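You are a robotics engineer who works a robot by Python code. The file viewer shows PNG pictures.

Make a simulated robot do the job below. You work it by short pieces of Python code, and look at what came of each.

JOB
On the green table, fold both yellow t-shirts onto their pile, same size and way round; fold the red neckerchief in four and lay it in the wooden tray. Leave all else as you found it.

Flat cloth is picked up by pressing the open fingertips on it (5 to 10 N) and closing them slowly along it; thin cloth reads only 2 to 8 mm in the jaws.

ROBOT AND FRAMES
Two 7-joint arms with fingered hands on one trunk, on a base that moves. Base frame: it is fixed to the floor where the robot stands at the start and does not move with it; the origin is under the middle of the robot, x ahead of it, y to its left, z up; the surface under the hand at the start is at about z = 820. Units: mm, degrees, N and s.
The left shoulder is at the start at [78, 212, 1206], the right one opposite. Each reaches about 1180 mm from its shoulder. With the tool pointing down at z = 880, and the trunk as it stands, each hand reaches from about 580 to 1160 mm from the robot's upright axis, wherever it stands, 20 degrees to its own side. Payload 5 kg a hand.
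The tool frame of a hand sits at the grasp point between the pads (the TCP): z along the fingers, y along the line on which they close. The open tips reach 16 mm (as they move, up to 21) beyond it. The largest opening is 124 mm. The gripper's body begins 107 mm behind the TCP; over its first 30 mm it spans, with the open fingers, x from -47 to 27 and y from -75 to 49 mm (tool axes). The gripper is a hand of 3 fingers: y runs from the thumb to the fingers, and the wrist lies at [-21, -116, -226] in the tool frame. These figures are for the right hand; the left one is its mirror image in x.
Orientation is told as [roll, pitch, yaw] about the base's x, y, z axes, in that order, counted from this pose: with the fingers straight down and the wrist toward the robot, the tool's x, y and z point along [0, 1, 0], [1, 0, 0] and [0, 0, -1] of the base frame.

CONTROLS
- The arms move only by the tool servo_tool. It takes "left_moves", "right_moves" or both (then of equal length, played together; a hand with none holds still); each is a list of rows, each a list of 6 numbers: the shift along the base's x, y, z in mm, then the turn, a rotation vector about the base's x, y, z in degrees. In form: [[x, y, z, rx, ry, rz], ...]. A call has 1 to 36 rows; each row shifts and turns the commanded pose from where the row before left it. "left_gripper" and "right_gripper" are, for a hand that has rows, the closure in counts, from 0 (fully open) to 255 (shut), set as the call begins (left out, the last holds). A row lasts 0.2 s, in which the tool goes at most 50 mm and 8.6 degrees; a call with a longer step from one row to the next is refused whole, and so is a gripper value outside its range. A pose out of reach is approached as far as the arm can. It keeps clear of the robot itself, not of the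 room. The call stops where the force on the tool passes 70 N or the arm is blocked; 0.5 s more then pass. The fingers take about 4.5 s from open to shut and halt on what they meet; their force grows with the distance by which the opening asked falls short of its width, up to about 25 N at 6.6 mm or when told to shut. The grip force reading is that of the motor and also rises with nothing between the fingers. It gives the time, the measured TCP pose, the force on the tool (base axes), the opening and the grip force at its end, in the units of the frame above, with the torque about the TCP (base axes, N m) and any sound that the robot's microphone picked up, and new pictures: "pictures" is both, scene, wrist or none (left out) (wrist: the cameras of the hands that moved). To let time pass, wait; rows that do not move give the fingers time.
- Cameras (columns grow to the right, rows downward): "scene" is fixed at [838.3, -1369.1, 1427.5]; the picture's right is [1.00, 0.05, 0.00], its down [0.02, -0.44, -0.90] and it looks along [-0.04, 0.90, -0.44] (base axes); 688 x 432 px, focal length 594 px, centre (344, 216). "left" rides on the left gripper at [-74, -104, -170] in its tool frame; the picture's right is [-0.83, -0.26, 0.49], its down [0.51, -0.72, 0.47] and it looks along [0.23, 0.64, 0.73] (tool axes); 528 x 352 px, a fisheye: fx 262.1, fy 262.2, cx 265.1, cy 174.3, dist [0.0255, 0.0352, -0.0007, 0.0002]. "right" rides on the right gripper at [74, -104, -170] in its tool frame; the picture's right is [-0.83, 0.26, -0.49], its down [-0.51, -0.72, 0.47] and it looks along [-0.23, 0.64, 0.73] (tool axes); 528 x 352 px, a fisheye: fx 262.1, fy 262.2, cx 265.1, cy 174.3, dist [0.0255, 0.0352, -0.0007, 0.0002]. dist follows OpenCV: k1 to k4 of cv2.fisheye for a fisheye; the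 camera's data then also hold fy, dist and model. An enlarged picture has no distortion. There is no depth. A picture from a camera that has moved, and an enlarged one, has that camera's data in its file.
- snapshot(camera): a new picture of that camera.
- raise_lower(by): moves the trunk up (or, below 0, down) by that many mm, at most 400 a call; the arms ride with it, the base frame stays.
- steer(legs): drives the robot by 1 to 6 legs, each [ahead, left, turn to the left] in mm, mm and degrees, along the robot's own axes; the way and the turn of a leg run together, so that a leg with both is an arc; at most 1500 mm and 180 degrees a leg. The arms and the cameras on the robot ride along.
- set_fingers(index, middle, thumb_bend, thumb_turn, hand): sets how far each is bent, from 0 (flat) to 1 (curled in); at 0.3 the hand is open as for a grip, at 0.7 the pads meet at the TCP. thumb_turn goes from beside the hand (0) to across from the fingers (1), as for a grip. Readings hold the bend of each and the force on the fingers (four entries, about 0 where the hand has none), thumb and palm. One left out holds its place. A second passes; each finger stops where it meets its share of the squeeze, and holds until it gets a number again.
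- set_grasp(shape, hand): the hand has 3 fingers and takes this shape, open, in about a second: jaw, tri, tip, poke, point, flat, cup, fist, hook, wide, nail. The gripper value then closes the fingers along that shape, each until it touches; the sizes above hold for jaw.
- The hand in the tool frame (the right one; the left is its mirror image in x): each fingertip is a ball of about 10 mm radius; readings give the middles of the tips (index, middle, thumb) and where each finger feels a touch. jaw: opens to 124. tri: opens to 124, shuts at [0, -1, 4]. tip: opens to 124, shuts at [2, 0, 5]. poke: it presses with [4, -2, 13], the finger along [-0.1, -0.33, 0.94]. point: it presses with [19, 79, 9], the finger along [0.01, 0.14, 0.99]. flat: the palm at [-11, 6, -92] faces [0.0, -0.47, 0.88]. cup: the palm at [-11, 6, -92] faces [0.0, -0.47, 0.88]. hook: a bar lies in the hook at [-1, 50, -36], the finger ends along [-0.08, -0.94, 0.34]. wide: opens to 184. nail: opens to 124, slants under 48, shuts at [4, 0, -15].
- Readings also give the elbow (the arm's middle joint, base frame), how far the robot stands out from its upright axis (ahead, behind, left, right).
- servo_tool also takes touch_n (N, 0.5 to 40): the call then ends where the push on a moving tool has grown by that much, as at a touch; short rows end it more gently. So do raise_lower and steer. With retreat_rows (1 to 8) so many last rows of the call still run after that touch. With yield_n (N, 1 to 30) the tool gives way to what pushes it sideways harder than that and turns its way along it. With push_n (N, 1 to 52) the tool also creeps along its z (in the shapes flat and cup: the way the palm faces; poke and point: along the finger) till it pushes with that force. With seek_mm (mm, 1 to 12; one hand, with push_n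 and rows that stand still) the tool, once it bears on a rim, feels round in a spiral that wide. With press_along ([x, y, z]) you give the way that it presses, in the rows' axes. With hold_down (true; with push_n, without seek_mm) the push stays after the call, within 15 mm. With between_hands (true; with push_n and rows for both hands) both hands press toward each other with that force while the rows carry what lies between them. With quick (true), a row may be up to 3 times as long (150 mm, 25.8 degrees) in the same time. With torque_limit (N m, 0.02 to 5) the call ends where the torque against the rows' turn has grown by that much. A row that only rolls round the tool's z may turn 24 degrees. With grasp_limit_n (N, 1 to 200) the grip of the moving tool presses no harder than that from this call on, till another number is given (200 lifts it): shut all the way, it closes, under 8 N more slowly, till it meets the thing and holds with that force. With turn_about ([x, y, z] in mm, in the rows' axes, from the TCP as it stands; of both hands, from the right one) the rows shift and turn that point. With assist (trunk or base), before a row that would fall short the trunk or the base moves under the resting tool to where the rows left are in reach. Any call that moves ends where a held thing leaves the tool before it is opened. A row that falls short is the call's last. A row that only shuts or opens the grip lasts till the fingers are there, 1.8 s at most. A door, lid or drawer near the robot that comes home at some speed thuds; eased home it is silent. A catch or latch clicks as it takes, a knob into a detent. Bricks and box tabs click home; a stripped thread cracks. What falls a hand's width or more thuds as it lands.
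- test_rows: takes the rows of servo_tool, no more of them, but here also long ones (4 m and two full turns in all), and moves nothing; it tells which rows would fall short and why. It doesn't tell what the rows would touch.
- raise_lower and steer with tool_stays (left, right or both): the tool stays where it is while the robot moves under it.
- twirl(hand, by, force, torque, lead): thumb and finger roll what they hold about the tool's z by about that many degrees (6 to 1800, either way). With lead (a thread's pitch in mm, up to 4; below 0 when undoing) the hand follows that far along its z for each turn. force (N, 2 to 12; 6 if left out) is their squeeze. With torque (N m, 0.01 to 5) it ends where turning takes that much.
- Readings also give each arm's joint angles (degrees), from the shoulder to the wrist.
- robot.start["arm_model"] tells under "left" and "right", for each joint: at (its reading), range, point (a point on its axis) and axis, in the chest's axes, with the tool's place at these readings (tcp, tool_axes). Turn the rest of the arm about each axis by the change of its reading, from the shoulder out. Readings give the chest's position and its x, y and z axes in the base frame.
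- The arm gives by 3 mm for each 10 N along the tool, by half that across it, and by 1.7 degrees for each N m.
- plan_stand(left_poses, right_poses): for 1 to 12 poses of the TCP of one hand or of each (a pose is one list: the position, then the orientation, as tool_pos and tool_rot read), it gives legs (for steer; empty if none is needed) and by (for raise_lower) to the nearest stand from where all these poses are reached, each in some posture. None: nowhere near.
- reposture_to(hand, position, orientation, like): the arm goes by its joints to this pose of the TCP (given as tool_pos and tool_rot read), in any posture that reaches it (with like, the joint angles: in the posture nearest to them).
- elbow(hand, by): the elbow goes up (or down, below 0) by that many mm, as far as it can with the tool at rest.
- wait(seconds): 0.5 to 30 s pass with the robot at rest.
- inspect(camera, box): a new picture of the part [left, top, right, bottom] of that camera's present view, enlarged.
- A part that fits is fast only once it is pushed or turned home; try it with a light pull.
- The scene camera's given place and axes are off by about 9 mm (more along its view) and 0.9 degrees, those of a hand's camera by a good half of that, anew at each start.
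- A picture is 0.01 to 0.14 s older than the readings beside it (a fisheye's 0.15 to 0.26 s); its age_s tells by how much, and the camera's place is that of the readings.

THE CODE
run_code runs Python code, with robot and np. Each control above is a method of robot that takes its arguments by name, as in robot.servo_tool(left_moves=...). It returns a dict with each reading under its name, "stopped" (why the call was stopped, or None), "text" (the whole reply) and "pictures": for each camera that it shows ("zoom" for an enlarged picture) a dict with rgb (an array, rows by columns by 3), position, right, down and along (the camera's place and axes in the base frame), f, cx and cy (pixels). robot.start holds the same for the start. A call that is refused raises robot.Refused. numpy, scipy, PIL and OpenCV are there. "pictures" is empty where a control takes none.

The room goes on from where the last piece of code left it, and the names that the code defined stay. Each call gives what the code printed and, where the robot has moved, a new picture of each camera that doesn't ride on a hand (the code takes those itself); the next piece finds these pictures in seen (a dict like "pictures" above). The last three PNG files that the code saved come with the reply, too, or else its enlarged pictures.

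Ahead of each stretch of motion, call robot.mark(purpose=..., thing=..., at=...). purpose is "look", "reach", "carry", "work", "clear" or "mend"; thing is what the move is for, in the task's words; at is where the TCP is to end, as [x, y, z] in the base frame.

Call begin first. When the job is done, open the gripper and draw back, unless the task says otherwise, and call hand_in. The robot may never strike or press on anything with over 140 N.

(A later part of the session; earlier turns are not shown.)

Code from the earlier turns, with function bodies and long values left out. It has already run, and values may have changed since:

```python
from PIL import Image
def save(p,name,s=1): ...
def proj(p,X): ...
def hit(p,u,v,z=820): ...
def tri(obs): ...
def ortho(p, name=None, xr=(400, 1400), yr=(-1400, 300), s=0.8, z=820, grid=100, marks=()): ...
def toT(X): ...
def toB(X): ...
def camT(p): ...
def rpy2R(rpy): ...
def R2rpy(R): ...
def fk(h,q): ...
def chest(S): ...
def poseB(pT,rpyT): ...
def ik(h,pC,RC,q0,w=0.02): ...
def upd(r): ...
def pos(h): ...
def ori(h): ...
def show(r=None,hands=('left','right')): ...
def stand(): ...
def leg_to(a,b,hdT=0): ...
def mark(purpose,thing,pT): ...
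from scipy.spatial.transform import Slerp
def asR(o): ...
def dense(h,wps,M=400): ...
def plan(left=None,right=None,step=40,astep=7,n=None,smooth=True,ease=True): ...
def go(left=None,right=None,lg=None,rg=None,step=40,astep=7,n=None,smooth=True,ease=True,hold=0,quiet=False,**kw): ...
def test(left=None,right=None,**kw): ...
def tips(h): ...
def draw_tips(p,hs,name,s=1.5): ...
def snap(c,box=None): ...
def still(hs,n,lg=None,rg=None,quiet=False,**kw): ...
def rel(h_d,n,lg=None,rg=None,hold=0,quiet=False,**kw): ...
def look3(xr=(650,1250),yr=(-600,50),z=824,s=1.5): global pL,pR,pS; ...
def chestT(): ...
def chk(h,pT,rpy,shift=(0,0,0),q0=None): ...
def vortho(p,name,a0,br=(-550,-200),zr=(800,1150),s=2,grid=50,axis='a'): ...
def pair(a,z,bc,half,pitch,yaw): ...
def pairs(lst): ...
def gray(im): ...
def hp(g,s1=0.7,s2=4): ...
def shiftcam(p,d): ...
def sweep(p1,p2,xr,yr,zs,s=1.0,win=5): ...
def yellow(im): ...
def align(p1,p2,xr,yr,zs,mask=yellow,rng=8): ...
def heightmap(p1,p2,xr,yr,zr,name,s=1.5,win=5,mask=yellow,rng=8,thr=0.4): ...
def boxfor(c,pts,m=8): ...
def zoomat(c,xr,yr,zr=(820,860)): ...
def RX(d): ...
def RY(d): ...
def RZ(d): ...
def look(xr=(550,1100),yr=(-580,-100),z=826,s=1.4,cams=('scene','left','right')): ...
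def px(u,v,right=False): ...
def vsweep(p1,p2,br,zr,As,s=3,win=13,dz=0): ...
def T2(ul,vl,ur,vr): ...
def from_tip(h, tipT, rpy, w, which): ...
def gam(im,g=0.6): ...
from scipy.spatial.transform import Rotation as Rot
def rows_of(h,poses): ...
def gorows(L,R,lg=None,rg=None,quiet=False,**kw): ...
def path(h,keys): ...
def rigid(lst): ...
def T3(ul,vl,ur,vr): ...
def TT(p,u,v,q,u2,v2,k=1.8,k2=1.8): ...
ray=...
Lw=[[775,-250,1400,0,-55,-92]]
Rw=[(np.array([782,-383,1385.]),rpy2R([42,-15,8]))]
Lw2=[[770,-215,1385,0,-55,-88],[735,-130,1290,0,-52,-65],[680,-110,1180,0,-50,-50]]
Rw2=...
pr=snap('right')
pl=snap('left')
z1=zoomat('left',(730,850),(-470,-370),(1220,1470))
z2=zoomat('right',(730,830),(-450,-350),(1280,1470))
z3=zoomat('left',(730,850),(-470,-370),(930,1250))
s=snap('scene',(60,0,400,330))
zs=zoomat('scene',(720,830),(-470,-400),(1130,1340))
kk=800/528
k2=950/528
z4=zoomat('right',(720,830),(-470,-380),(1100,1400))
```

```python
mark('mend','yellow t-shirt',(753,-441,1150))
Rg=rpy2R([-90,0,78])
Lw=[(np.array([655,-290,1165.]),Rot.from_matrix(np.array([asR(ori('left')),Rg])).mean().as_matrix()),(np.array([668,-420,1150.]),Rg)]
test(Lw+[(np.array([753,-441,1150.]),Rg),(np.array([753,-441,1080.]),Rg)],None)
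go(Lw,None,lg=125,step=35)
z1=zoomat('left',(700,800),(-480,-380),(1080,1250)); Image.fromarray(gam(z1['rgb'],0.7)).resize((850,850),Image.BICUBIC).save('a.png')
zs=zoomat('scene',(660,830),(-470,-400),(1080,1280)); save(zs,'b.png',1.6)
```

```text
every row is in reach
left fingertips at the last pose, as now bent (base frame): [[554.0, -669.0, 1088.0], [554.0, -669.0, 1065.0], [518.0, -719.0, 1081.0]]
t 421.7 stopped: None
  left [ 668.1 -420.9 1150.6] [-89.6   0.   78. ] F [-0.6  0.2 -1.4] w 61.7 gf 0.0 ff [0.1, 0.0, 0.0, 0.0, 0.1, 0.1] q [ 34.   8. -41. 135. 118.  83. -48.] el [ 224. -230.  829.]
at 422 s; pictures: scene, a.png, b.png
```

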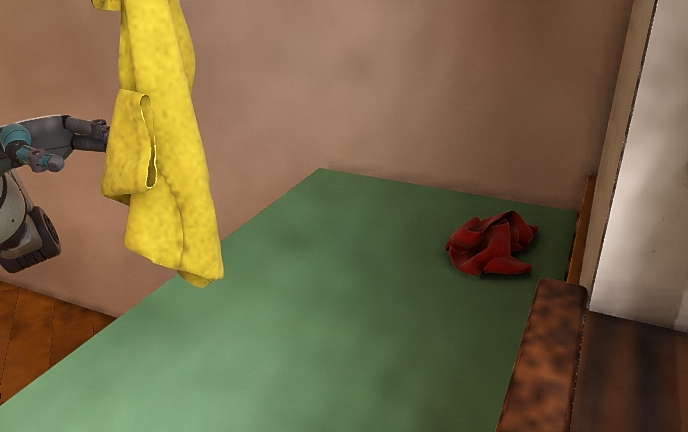

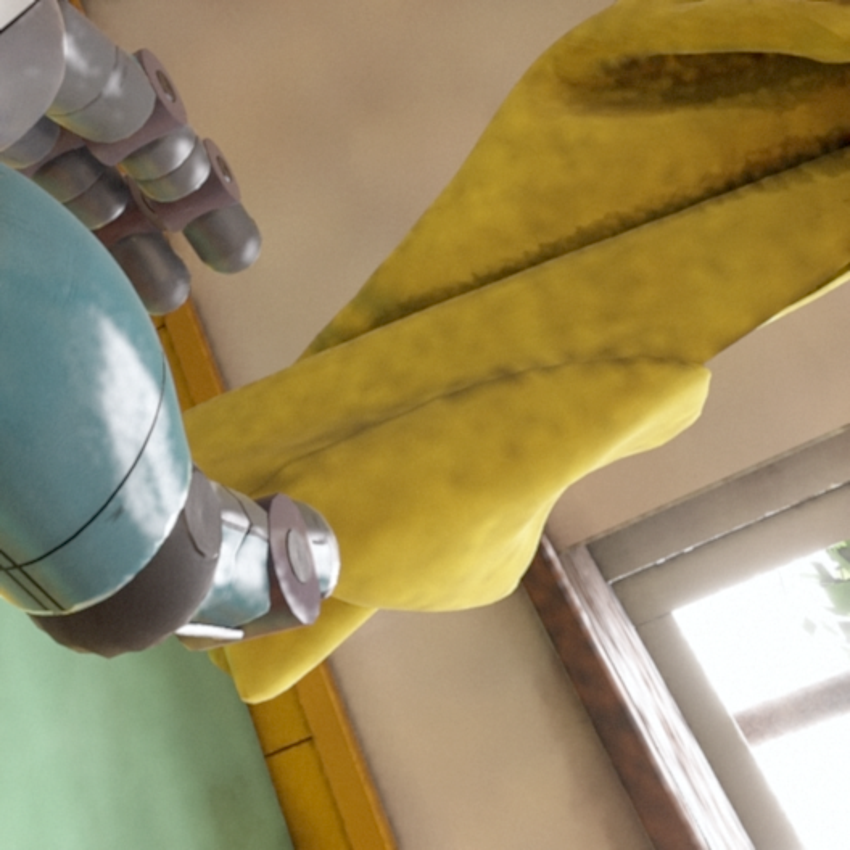

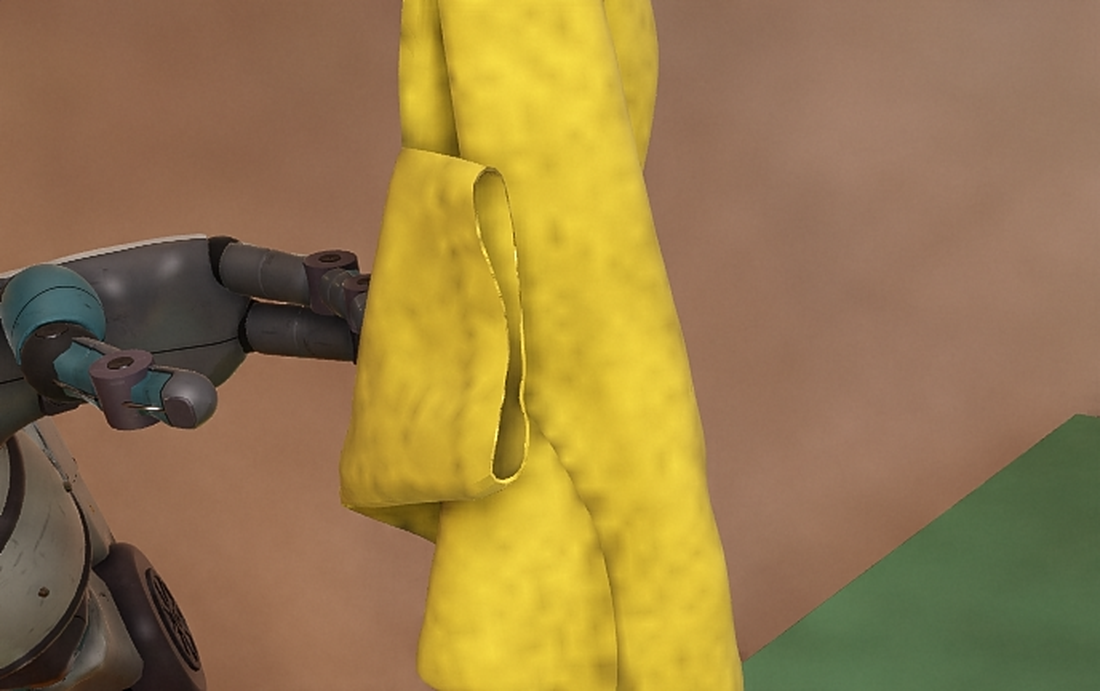

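```python
kk=850/528
print('cuff bottom',TT(z1,522,588,zs,505,482,kk,1.6),'cuff top',TT(z1,700,415,zs,490,168,kk,1.6),'armpit',TT(z1,705,364,zs,402,149,kk,1.6))
Hs=[]
for (u,v) in ((300,360),(420,310),(560,262),(700,205),(420,405),(560,365)):
    d=ray(z1,u/kk,v/kk); print((u,v),[ (z1['position']+d*(a_-z1['position'][0])/d[0]).round().tolist() for a_ in (740,770,800)])
# older left view for the crease
k3=800/528
for (u,v) in ((200,185),(240,265),(275,345)):
    best=min([(TT(z3,u,v,z1,300+t_*400,360-t_*155,k3,kk)[1][0],t_) for t_ in np.linspace(-0.3,1.4,60)])
    print('crease',TT(z3,u,v,z1,300+best[1]*400,360-best[1]*155,k3,kk))
for (u,v) in ((300,205),(345,262),(400,295)):
    best=min([(TT(z3,u,v,z1,u2,np.interp(u2,[270,420,560,640,705],[478,405,365,355,364]),k3,kk)[1][0],u2) for u2 in range(270,705,8)])
    u2=best[1]; print('armhole',TT(z3,u,v,z1,u2,np.interp(u2,[270,420,560,640,705],[478,405,365,355,364]),k3,kk))
```

```text
cuff bottom (array([ 845., -491., 1162.]), [2.0, 2.0]) cuff top (array([ 834., -463., 1255.]), [5.9, 5.9]) armpit (array([ 789., -454., 1258.]), [2.1, 2.1])
(300, 360) [[740.0, -404.0, 1147.0], [770.0, -394.0, 1138.0], [800.0, -385.0, 1129.0]]
(420, 310) [[740.0, -409.0, 1190.0], [770.0, -400.0, 1186.0], [800.0, -391.0, 1182.0]]
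(560, 262) [[740.0, -417.0, 1234.0], [770.0, -408.0, 1235.0], [800.0, -400.0, 1236.0]]
(700, 205) [[740.0, -421.0, 1275.0], [770.0, -414.0, 1281.0], [800.0, -406.0, 1286.0]]
(420, 405) [[740.0, -435.0, 1176.0], [770.0, -429.0, 1171.0], [800.0, -423.0, 1165.0]]
(560, 365) [[740.0, -443.0, 1218.0], [770.0, -438.0, 1218.0], [800.0, -433.0, 1217.0]]
crease (array([ 794., -401., 1237.]), [0.7, 0.7])
crease (array([ 794., -395., 1192.]), [0.7, 0.7])
crease (array([ 796., -388., 1145.]), [1.2, 1.2])
armhole (array([ 772., -434., 1201.]), [0.1, 0.1])
armhole (array([ 763., -430., 1164.]), [0.4, 0.4])
armhole (array([ 748., -432., 1137.]), [0.2, 0.2])
at 422 s; pictures: none, as the robot has not moved
```

```python
Rg=rpy2R([-90,0,84])
go([(np.array([715,-444,1150.]),rpy2R([-90,0,82])),(np.array([778,-450,1150.]),Rg)],None,lg=88,step=20)
still(['left'],16,lg=255,grasp_limit_n=22)
z1=zoomat('left',(740,820),(-490,-400),(1100,1220)); zs=zoomat('scene',(700,850),(-490,-400),(1080,1280))
Image.fromarray(np.hstack([gam(z1['rgb'][48:480],0.7),zs['rgb']])).resize((1520,540)).save('a.png')
```

```text
t 423.9 stopped: None
  left [ 778.5 -448.7 1150. ] [-90.1  -0.   84. ] F [-0.7  0.5 -1. ] w 79.4 gf 0.2 ff [0.0, 0.0, 0.1, 0.1, 0.0, 0.0] q [ 48.   6. -43. 117. 119.  88. -40.] el [ 331. -248.  871.]
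t 431.4 stopped: None
  left [ 778.3 -448.7 1150. ] [-90.1  -0.   84. ] F [-0.6  0.4 -0.9] w 0.0 gf 22.3 ff [0.0, 0.0, 0.0, 0.0, 0.0, 0.1] q [ 48.   6. -43. 117. 119.  88. -40.] el [ 331. -248.  871.]
at 431 s; pictures: scene, a.png
```

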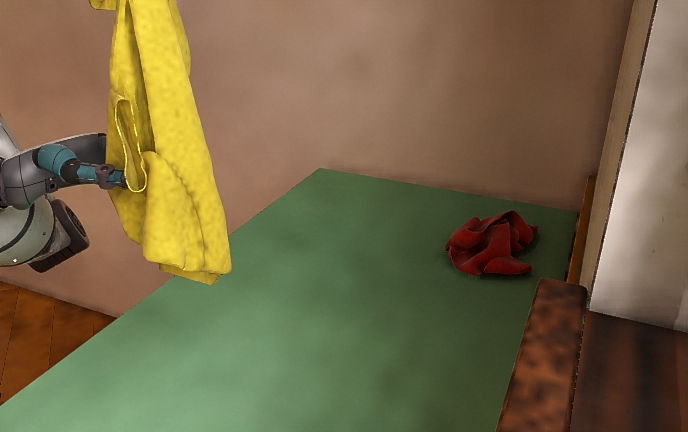

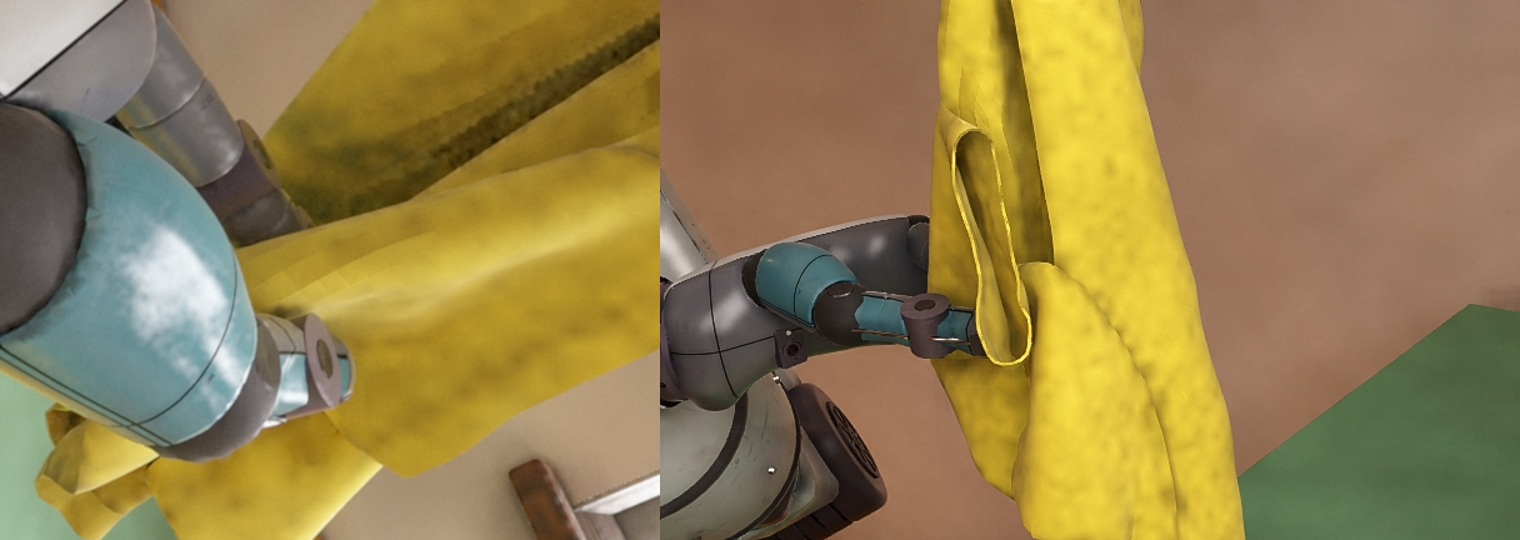

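```python
mark('mend','yellow t-shirt',(770,-445,1100))
still(['right'],2,rg=255,grasp_limit_n=9)
rel({'left':[-4,2,-22]},4)
show(hands=['right'])
z2=zoomat('right',(730,830),(-450,-350),(1280,1470)); Image.fromarray(gam(z2['rgb'],0.7)).resize((800,800),Image.BICUBIC).save('b.png')
```

```text
t 432.3 stopped: None
  right [ 790.7 -419.8 1459.9] [ 20.1 -41.8  10.1] F [ 0.7 -0.4 -0.2] w 0.0 gf 10.1 ff [0.0, 0.1, 0.1, 0.0, 0.1, 0.0] q [103.  27. -46. 114.  36. -75.  60.] el [ 540. -889. 1249.]
t 434.0 stopped: None
  left [ 774.  -447.  1127.6] [-90.1  -0.   84. ] F [-0.4  0.6  0.7] w 0.0 gf 22.1 ff [0.0, 0.0, 0.0, 0.1, 0.0, 0.0] q [ 48.   9. -46. 117. 120.  90. -36.] el [ 333. -223.  873.]
t 434.0 stopped: None
  right [ 790.8 -419.6 1459.5] [ 20.  -41.7  10.2] F [ 0.5 -0.4 -2.2] w 0.0 gf 9.5 ff [0.1, 0.0, 0.0, 0.0, 0.1, 0.1] q [104.  27. -46. 114.  36. -75.  60.] el [ 540. -889. 1249.]
at 435 s; pictures: scene, b.png
```

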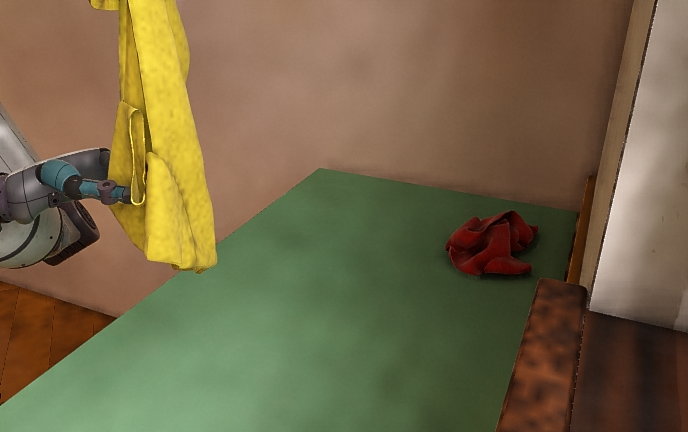

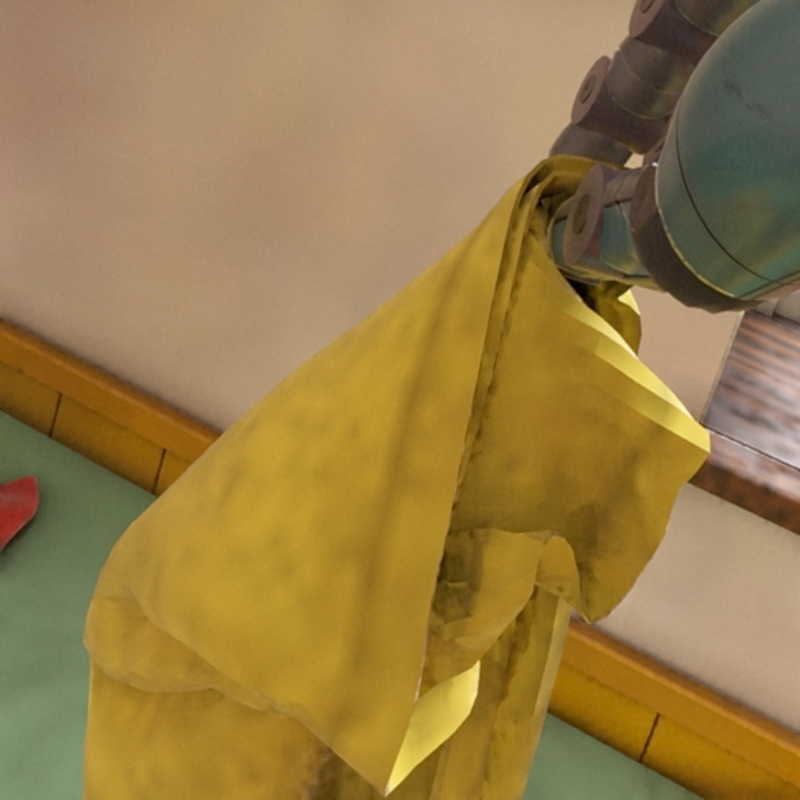

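```python
for i in range(4):
    r=rel({'left':[-2,1,-9]},2,quiet=True)
    Fl=np.array(r['left_force']) if 'left_force' in r else None
    print(pos('left').round(),[ (k_,np.round(v,1).tolist()) for k_,v in r.items() if 'force' in k_ and 'finger' not in k_])
    fz=[v for k_,v in r.items() if k_.startswith('left') and 'force' in k_ and np.size(v)==3][0][2]
    if fz<0 or fz>12: break
z2=zoomat('right',(730,830),(-450,-350),(1280,1470)); Image.fromarray(gam(z2['rgb'],0.7)).resize((800,800),Image.BICUBIC).save('b.png')
```

```text
[ 773. -447. 1120.] [('left_contact_force', [0.1, 0.7, 2.2]), ('left_grip_force', 22.4), ('right_contact_force', [0.1, -0.7, -3.4]), ('right_grip_force', 8.8)]
[ 770. -446. 1110.] [('left_contact_force', [-0.2, 0.6, -1.2]), ('left_grip_force', 21.8), ('right_contact_force', [0.3, -0.6, -0.1]), ('right_grip_force', 8.9)]
at 439 s; pictures: scene, b.png
```

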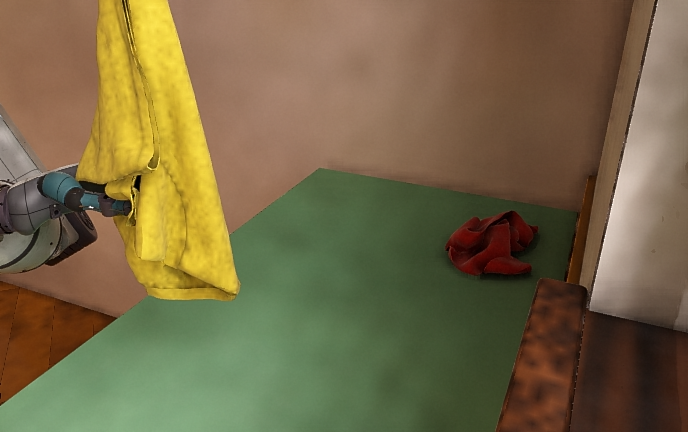

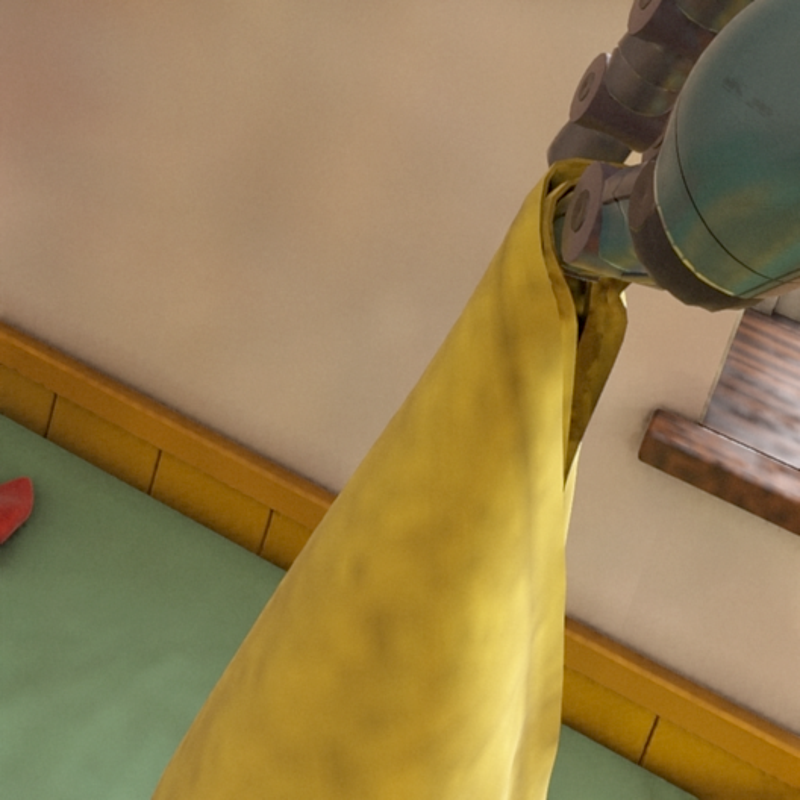

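```python
still(['right'],1,rg=255,grasp_limit_n=20,quiet=True)
mark('clear','yellow t-shirt',(650,-420,1115))
still(['left'],6,lg=160,quiet=True)
go([(np.array([700,-438,1108.]),rpy2R([-90,0,82])),(np.array([640,-410,1112.]),rpy2R([-90,0,75]))],None,step=25,hold=3)
zs=zoomat('scene',(680,880),(-480,-360),(850,1320)); save(zs,'a.png',2)
z1=zoomat('left',(720,850),(-490,-350),(950,1300)); Image.fromarray(gam(z1['rgb'],0.7)).resize((900,900),Image.BICUBIC).save('b.png')
z2=zoomat('right',(720,850),(-490,-350),(1000,1400)); Image.fromarray(gam(z2['rgb'],0.7)).resize((900,900),Image.BICUBIC).save('c.png')
```

```text
t 445.0 stopped: None
  left [ 640.4 -409.6 1111.8] [-89.9  -0.2  75.1] F [-0.7  0.1 -1.1] w 46.1 gf 0.0 ff [0.0, 0.0, 0.1, 0.0, 0.0, 0.0] q [ 36.  21. -50. 138. 121.  90. -37.] el [ 232. -125.  854.]
at 450 s; pictures: scene, a.png, b.png, c.png
```

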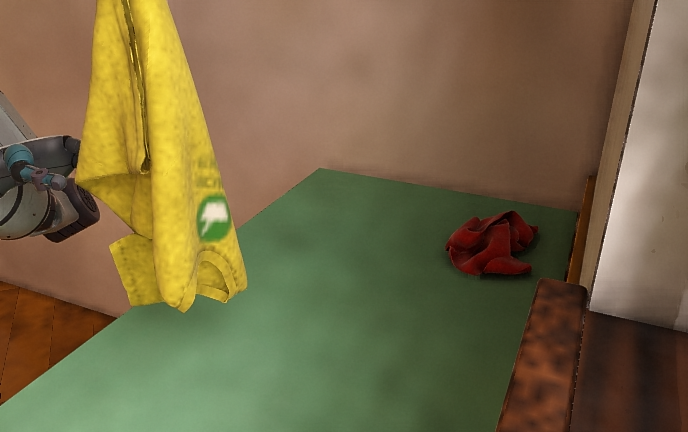

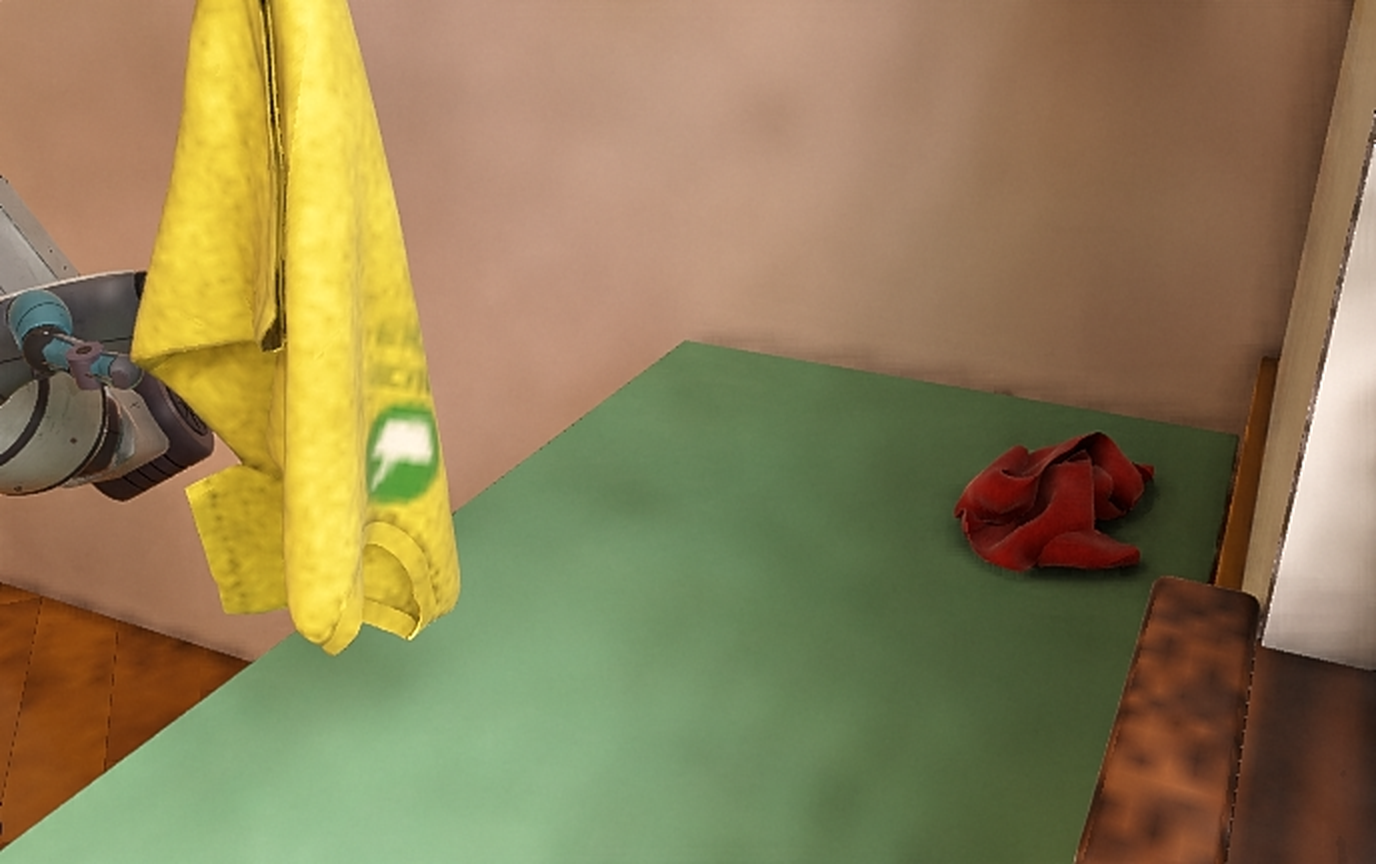

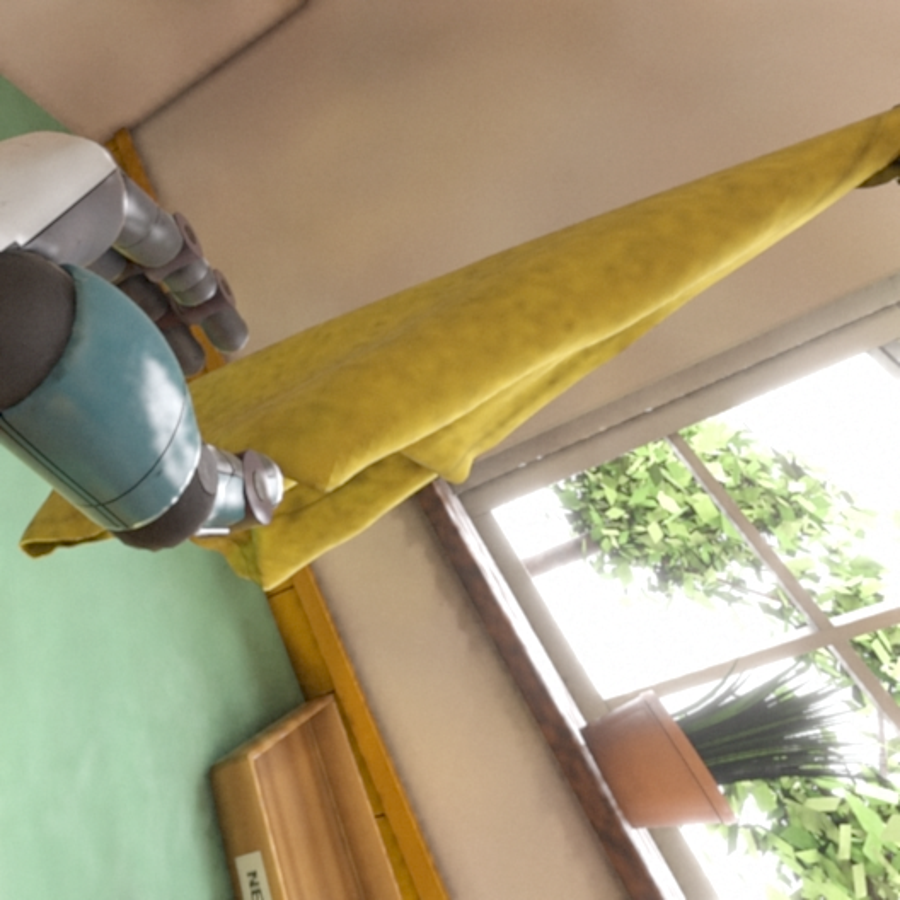

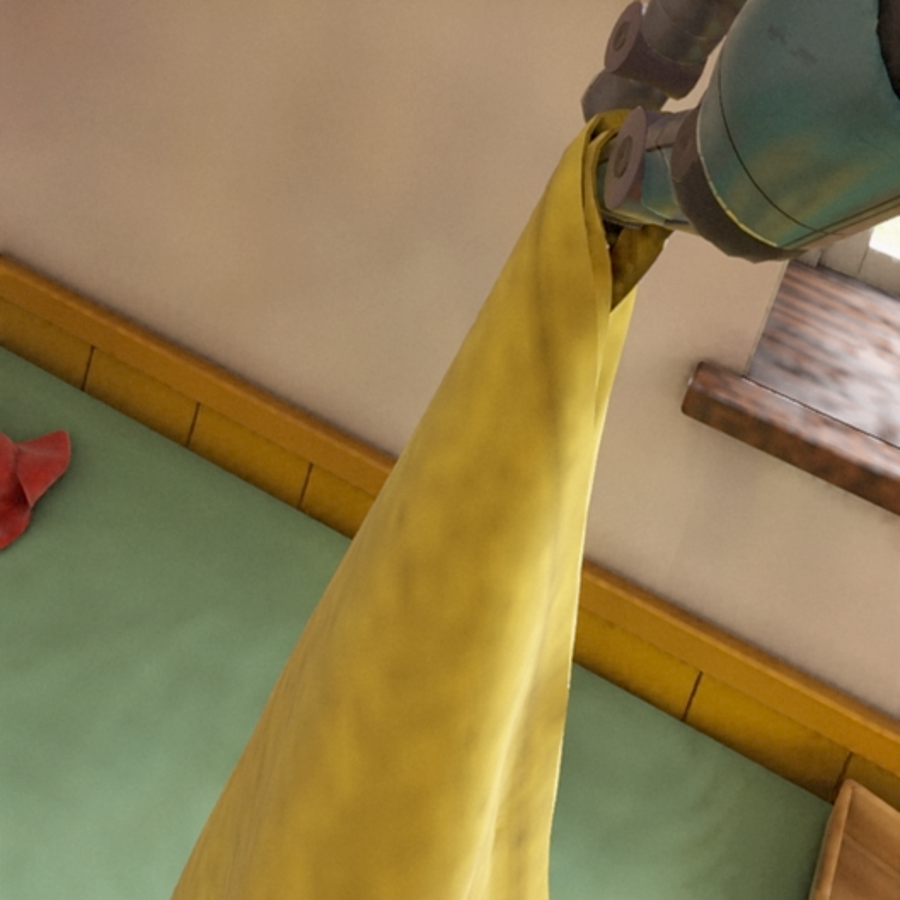

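```python
kk=900/528
print('corner',TT(z1,465,483,zs,268,349,kk,2),'tip',TT(z1,328,490,zs,135,360,kk,2))
zs2=zoomat('scene',(720,830),(-490,-430),(1060,1200)); save(zs2,'a.png',1.8)
z3=zoomat('left',(740,850),(-490,-420),(1080,1200)); Image.fromarray(gam(z3['rgb'],0.7)).resize((800,800),Image.BICUBIC).save('b.png')
def Rpt(az,down,yside):
    # tool z at azimuth az, tilted down; y horizontal, to the left (+1) or right (-1) of it
    z=np.array([np.cos(np.radians(az))*np.cos(np.radians(down)),np.sin(np.radians(az))*np.cos(np.radians(down)),-np.sin(np.radians(down))])
    y=yside*np.array([-np.sin(np.radians(az)),np.cos(np.radians(az)),0]); return np.c_[np.cross(y,z),y,z]
def chain(h,ws):
    q=None; out=[]
    p0=pos(h); Ra=asR(ori(h))
    for p,R in ws:
        sl=Slerp([0,1],Rot.from_matrix([Ra,asR(R)]))
        for u in np.linspace(0.2,1,5): c=chk(h,p0+(np.array(p)-p0)*u,sl(u).as_matrix(),q0=q); q=c[0]
        print(c); p0=np.array(p,float); Ra=asR(R)
chain('right',[((760,-400,1460),Rpt(10,30,1)),((730,-380,1450),Rpt(45,25,1)),((700,-350,1440),Rpt(70,20,1))])
test(None,[(np.array([760,-400,1460.]),Rpt(10,30,1)),(np.array([730,-380,1450.]),Rpt(45,25,1)),(np.array([700,-350,1440.]),Rpt(70,20,1))])
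```

```text
corner (array([ 805., -483., 1173.]), [0.4, 0.4]) tip (array([ 666., -456., 1131.]), [2.5, 2.5])
([119.0, 31.0, -59.0, 108.0, 74.0, -62.0, -39.0], 0.0, 0.0, [524.0, -917.0, 1360.0])
([107.0, 29.0, -46.0, 101.0, 107.0, -62.0, -85.0], 0.0, 0.0, [536.0, -904.0, 1274.0])
([101.0, 21.0, -40.0, 92.0, 124.0, -75.0, -110.0], 0.0, 0.0, [556.0, -841.0, 1228.0])
every row is in reach
right fingertips at the last pose, as now bent (base frame): [[512.0, -579.0, 1428.0], [524.0, -578.0, 1454.0], [526.0, -589.0, 1437.0]]
at 453 s; pictures: scene, a.png, b.png
```

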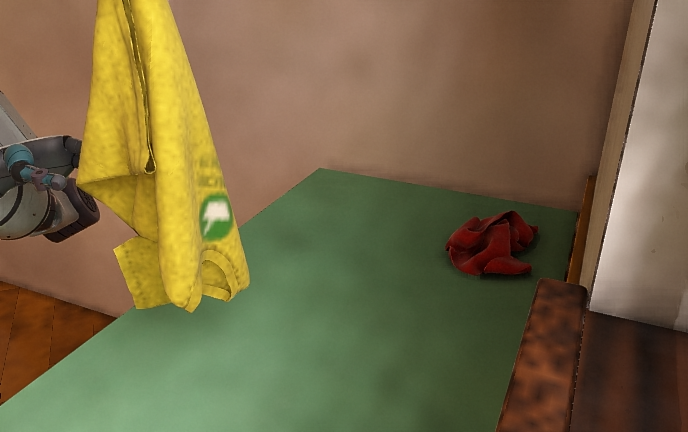

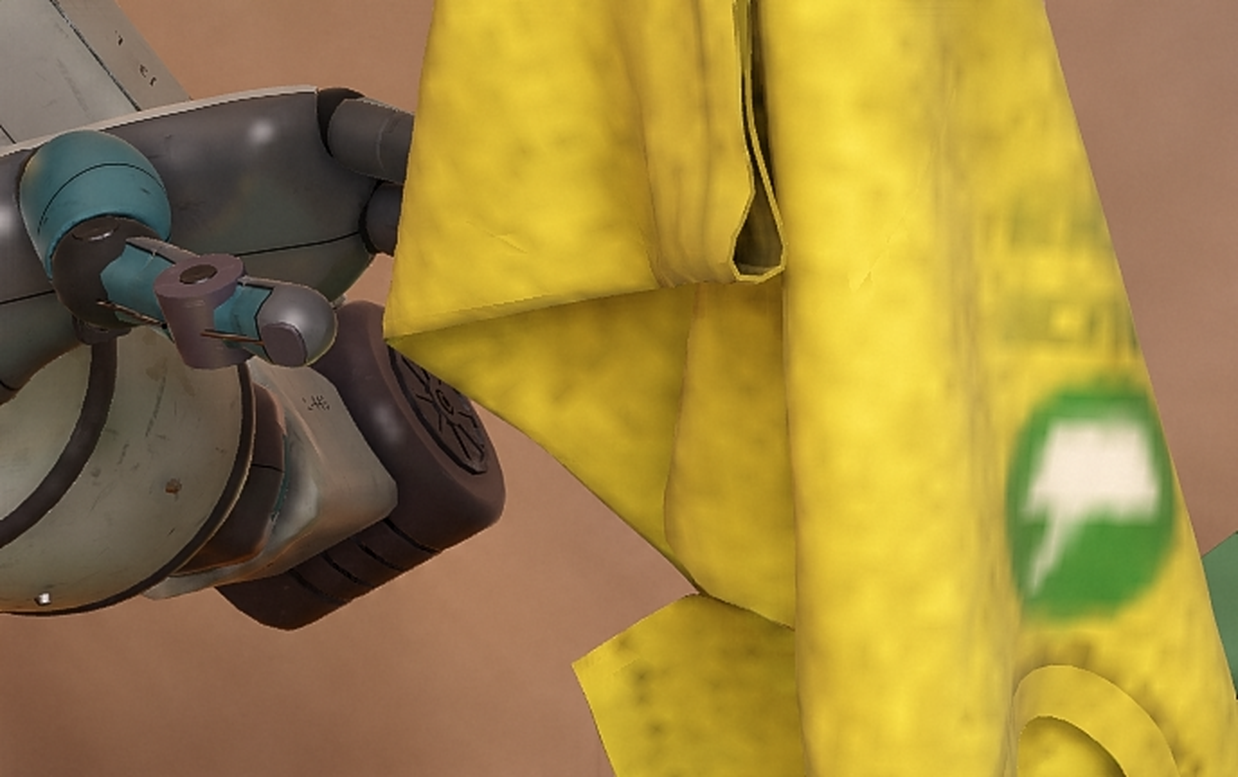

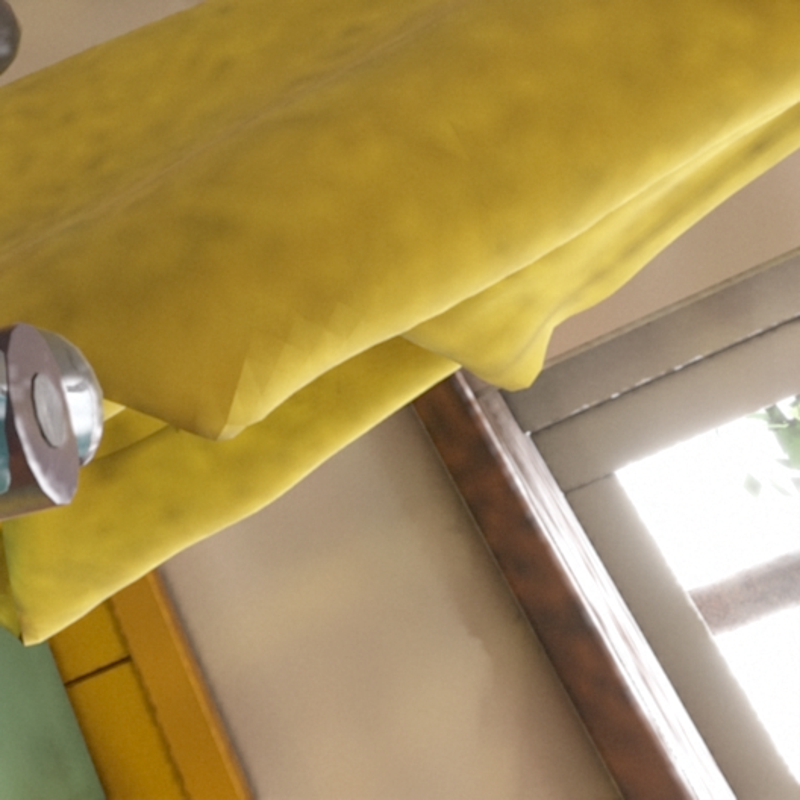

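```python
mark('reach','yellow t-shirt',(735,-180,1160))
Rw=[(np.array([775,-410,1460.]),Rpt(10,30,1)),(np.array([745,-390,1452.]),Rpt(42,25,1)),(np.array([715,-370,1445.]),Rpt(68,20,1))]
Lw=[(np.array([615,-320,1125.]),Rpt(-35,0,1)),(np.array([650,-225,1145.]),Rpt(-65,0,1)),(np.array([735,-195,1160.]),Rpt(-92,0,1))]
test(Lw,Rw); chain('left',Lw)
go(Lw,Rw,lg=180,step=35,astep=6.5,hold=4)
zs=zoomat('scene',(600,860),(-450,-260),(850,1320)); save(zs,'a.png',1.8)
z1=zoomat('left',(650,820),(-400,-280),(1030,1300)); Image.fromarray(gam(z1['rgb'],0.7)).resize((900,900),Image.BICUBIC).save('b.png')
```

```text
left hand would fall short: row 8, 9, 10, 11, 12, 13, 14, 15, 16, 17, 18, 19 (row 8: joint 4 at its end (1 is at the shoulder); short by 3.0 mm and 1.0 degrees; another posture of the arm reaches the last pose; with assist the robot looks for a place from which the rows are in reach)
left fingertips at the last pose, as now bent (base frame): [[637.0, -474.0, 1169.0], [636.0, -474.0, 1145.0], [576.0, -446.0, 1160.0]]
right fingertips at the last pose, as now bent (base frame): [[519.0, -603.0, 1433.0], [530.0, -602.0, 1459.0], [533.0, -613.0, 1442.0]]
([30.0, 53.0, -41.0, 143.0, 133.0, 64.0, -10.0], 17.4, 6.7, [167.0, 98.0, 994.0])
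([36.0, 89.0, -39.0, 133.0, 118.0, 25.0, 46.0], 0.0, 0.0, [133.0, 205.0, 1268.0])
([78.0, 77.0, -69.0, 103.0, 8.0, 31.0, 160.0], 0.0, 0.0, [220.0, 187.0, 1224.0])
t 455.6 stopped: None
  left [ 619.9 -387.8 1113.9] [-89.9   0.   66. ] F [-0.7  0.2 -1.5] w 35.8 gf 0.0 ff [0.1, 0.1, 0.0, 0.0, 0.1, 0.0] q [ 33.  31. -46. 144. 130.  82. -33.] el [203. -51. 878.]
  right [ 785.6 -417.1 1459.8] [-35.3 -34.5  69.6] F [ 0.4 -0.2 -0.2] w 0.0 gf 19.7 ff [0.0, 0.1, 0.0, 0.0, 0.0, 0.0] q [112.  33. -55. 111.  56. -58.  11.] el [ 521. -931. 1311.]
at 457 s; pictures: scene, a.png, b.png
```

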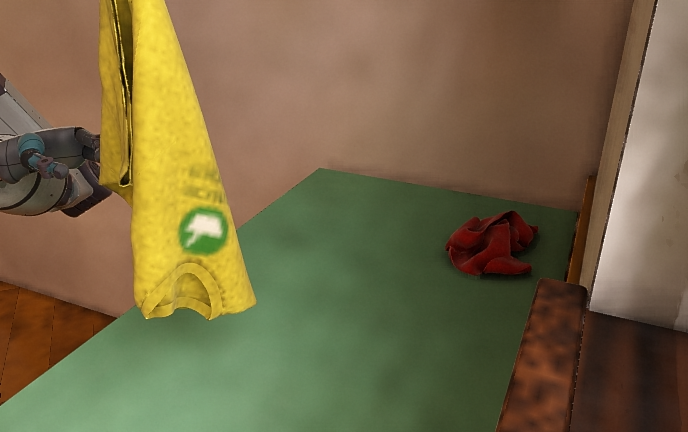

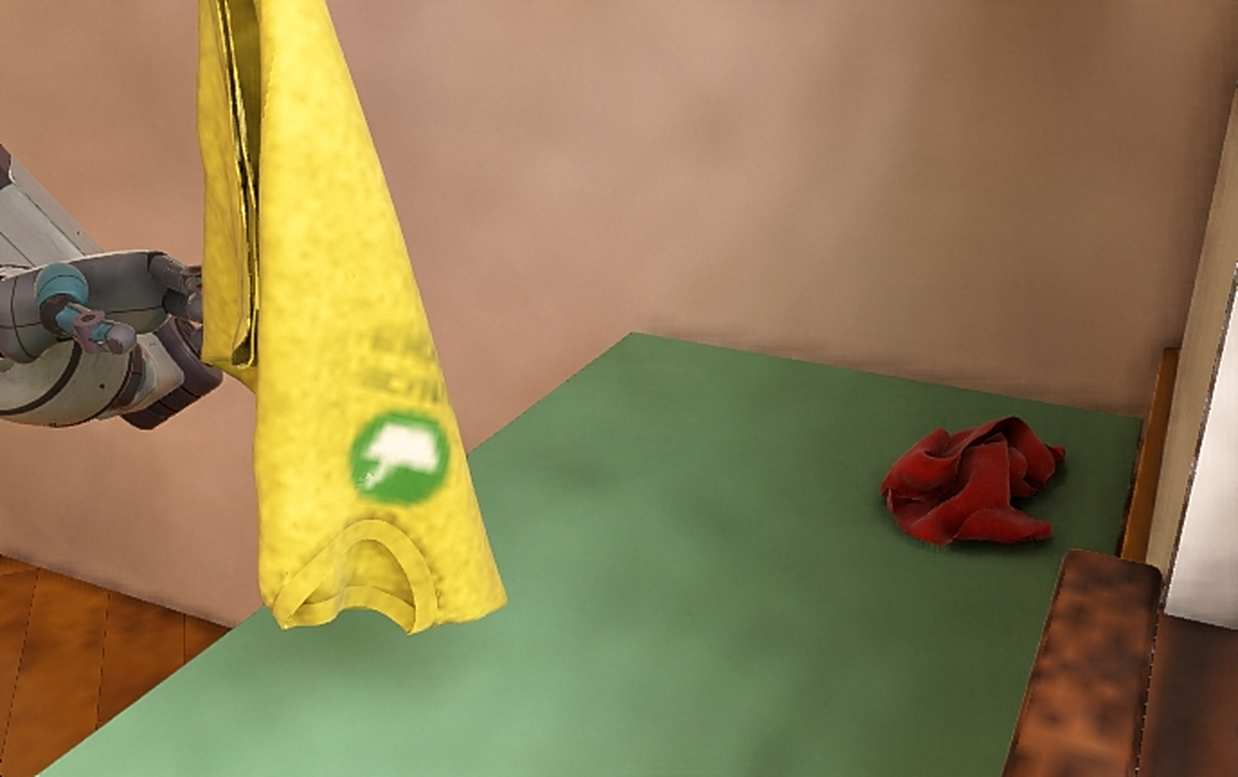

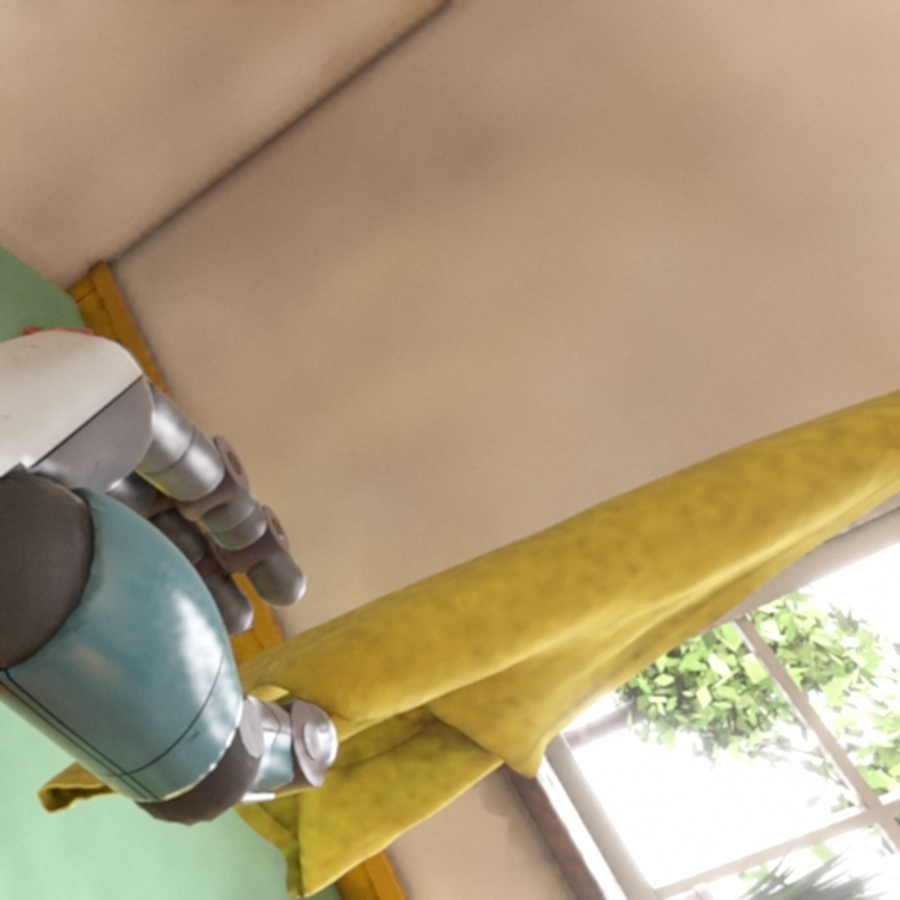

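```python
zs=zoomat('scene',(720,810),(-500,-430),(1100,1230)); save(zs,'a.png',1.8)
z1=zoomat('left',(740,830),(-500,-430),(1110,1230)); Image.fromarray(gam(z1['rgb'],0.7)).resize((800,800),Image.BICUBIC).save('b.png')
z2=zoomat('right',(720,830),(-500,-400),(1100,1350)); Image.fromarray(gam(z2['rgb'],0.7)).resize((800,800),Image.BICUBIC).save('c.png')
print(z2['position'])
```

```text
[ 591.34100001 -498.16583859 1485.02618   ]
at 457 s; pictures: a.png, b.png, c.png
```

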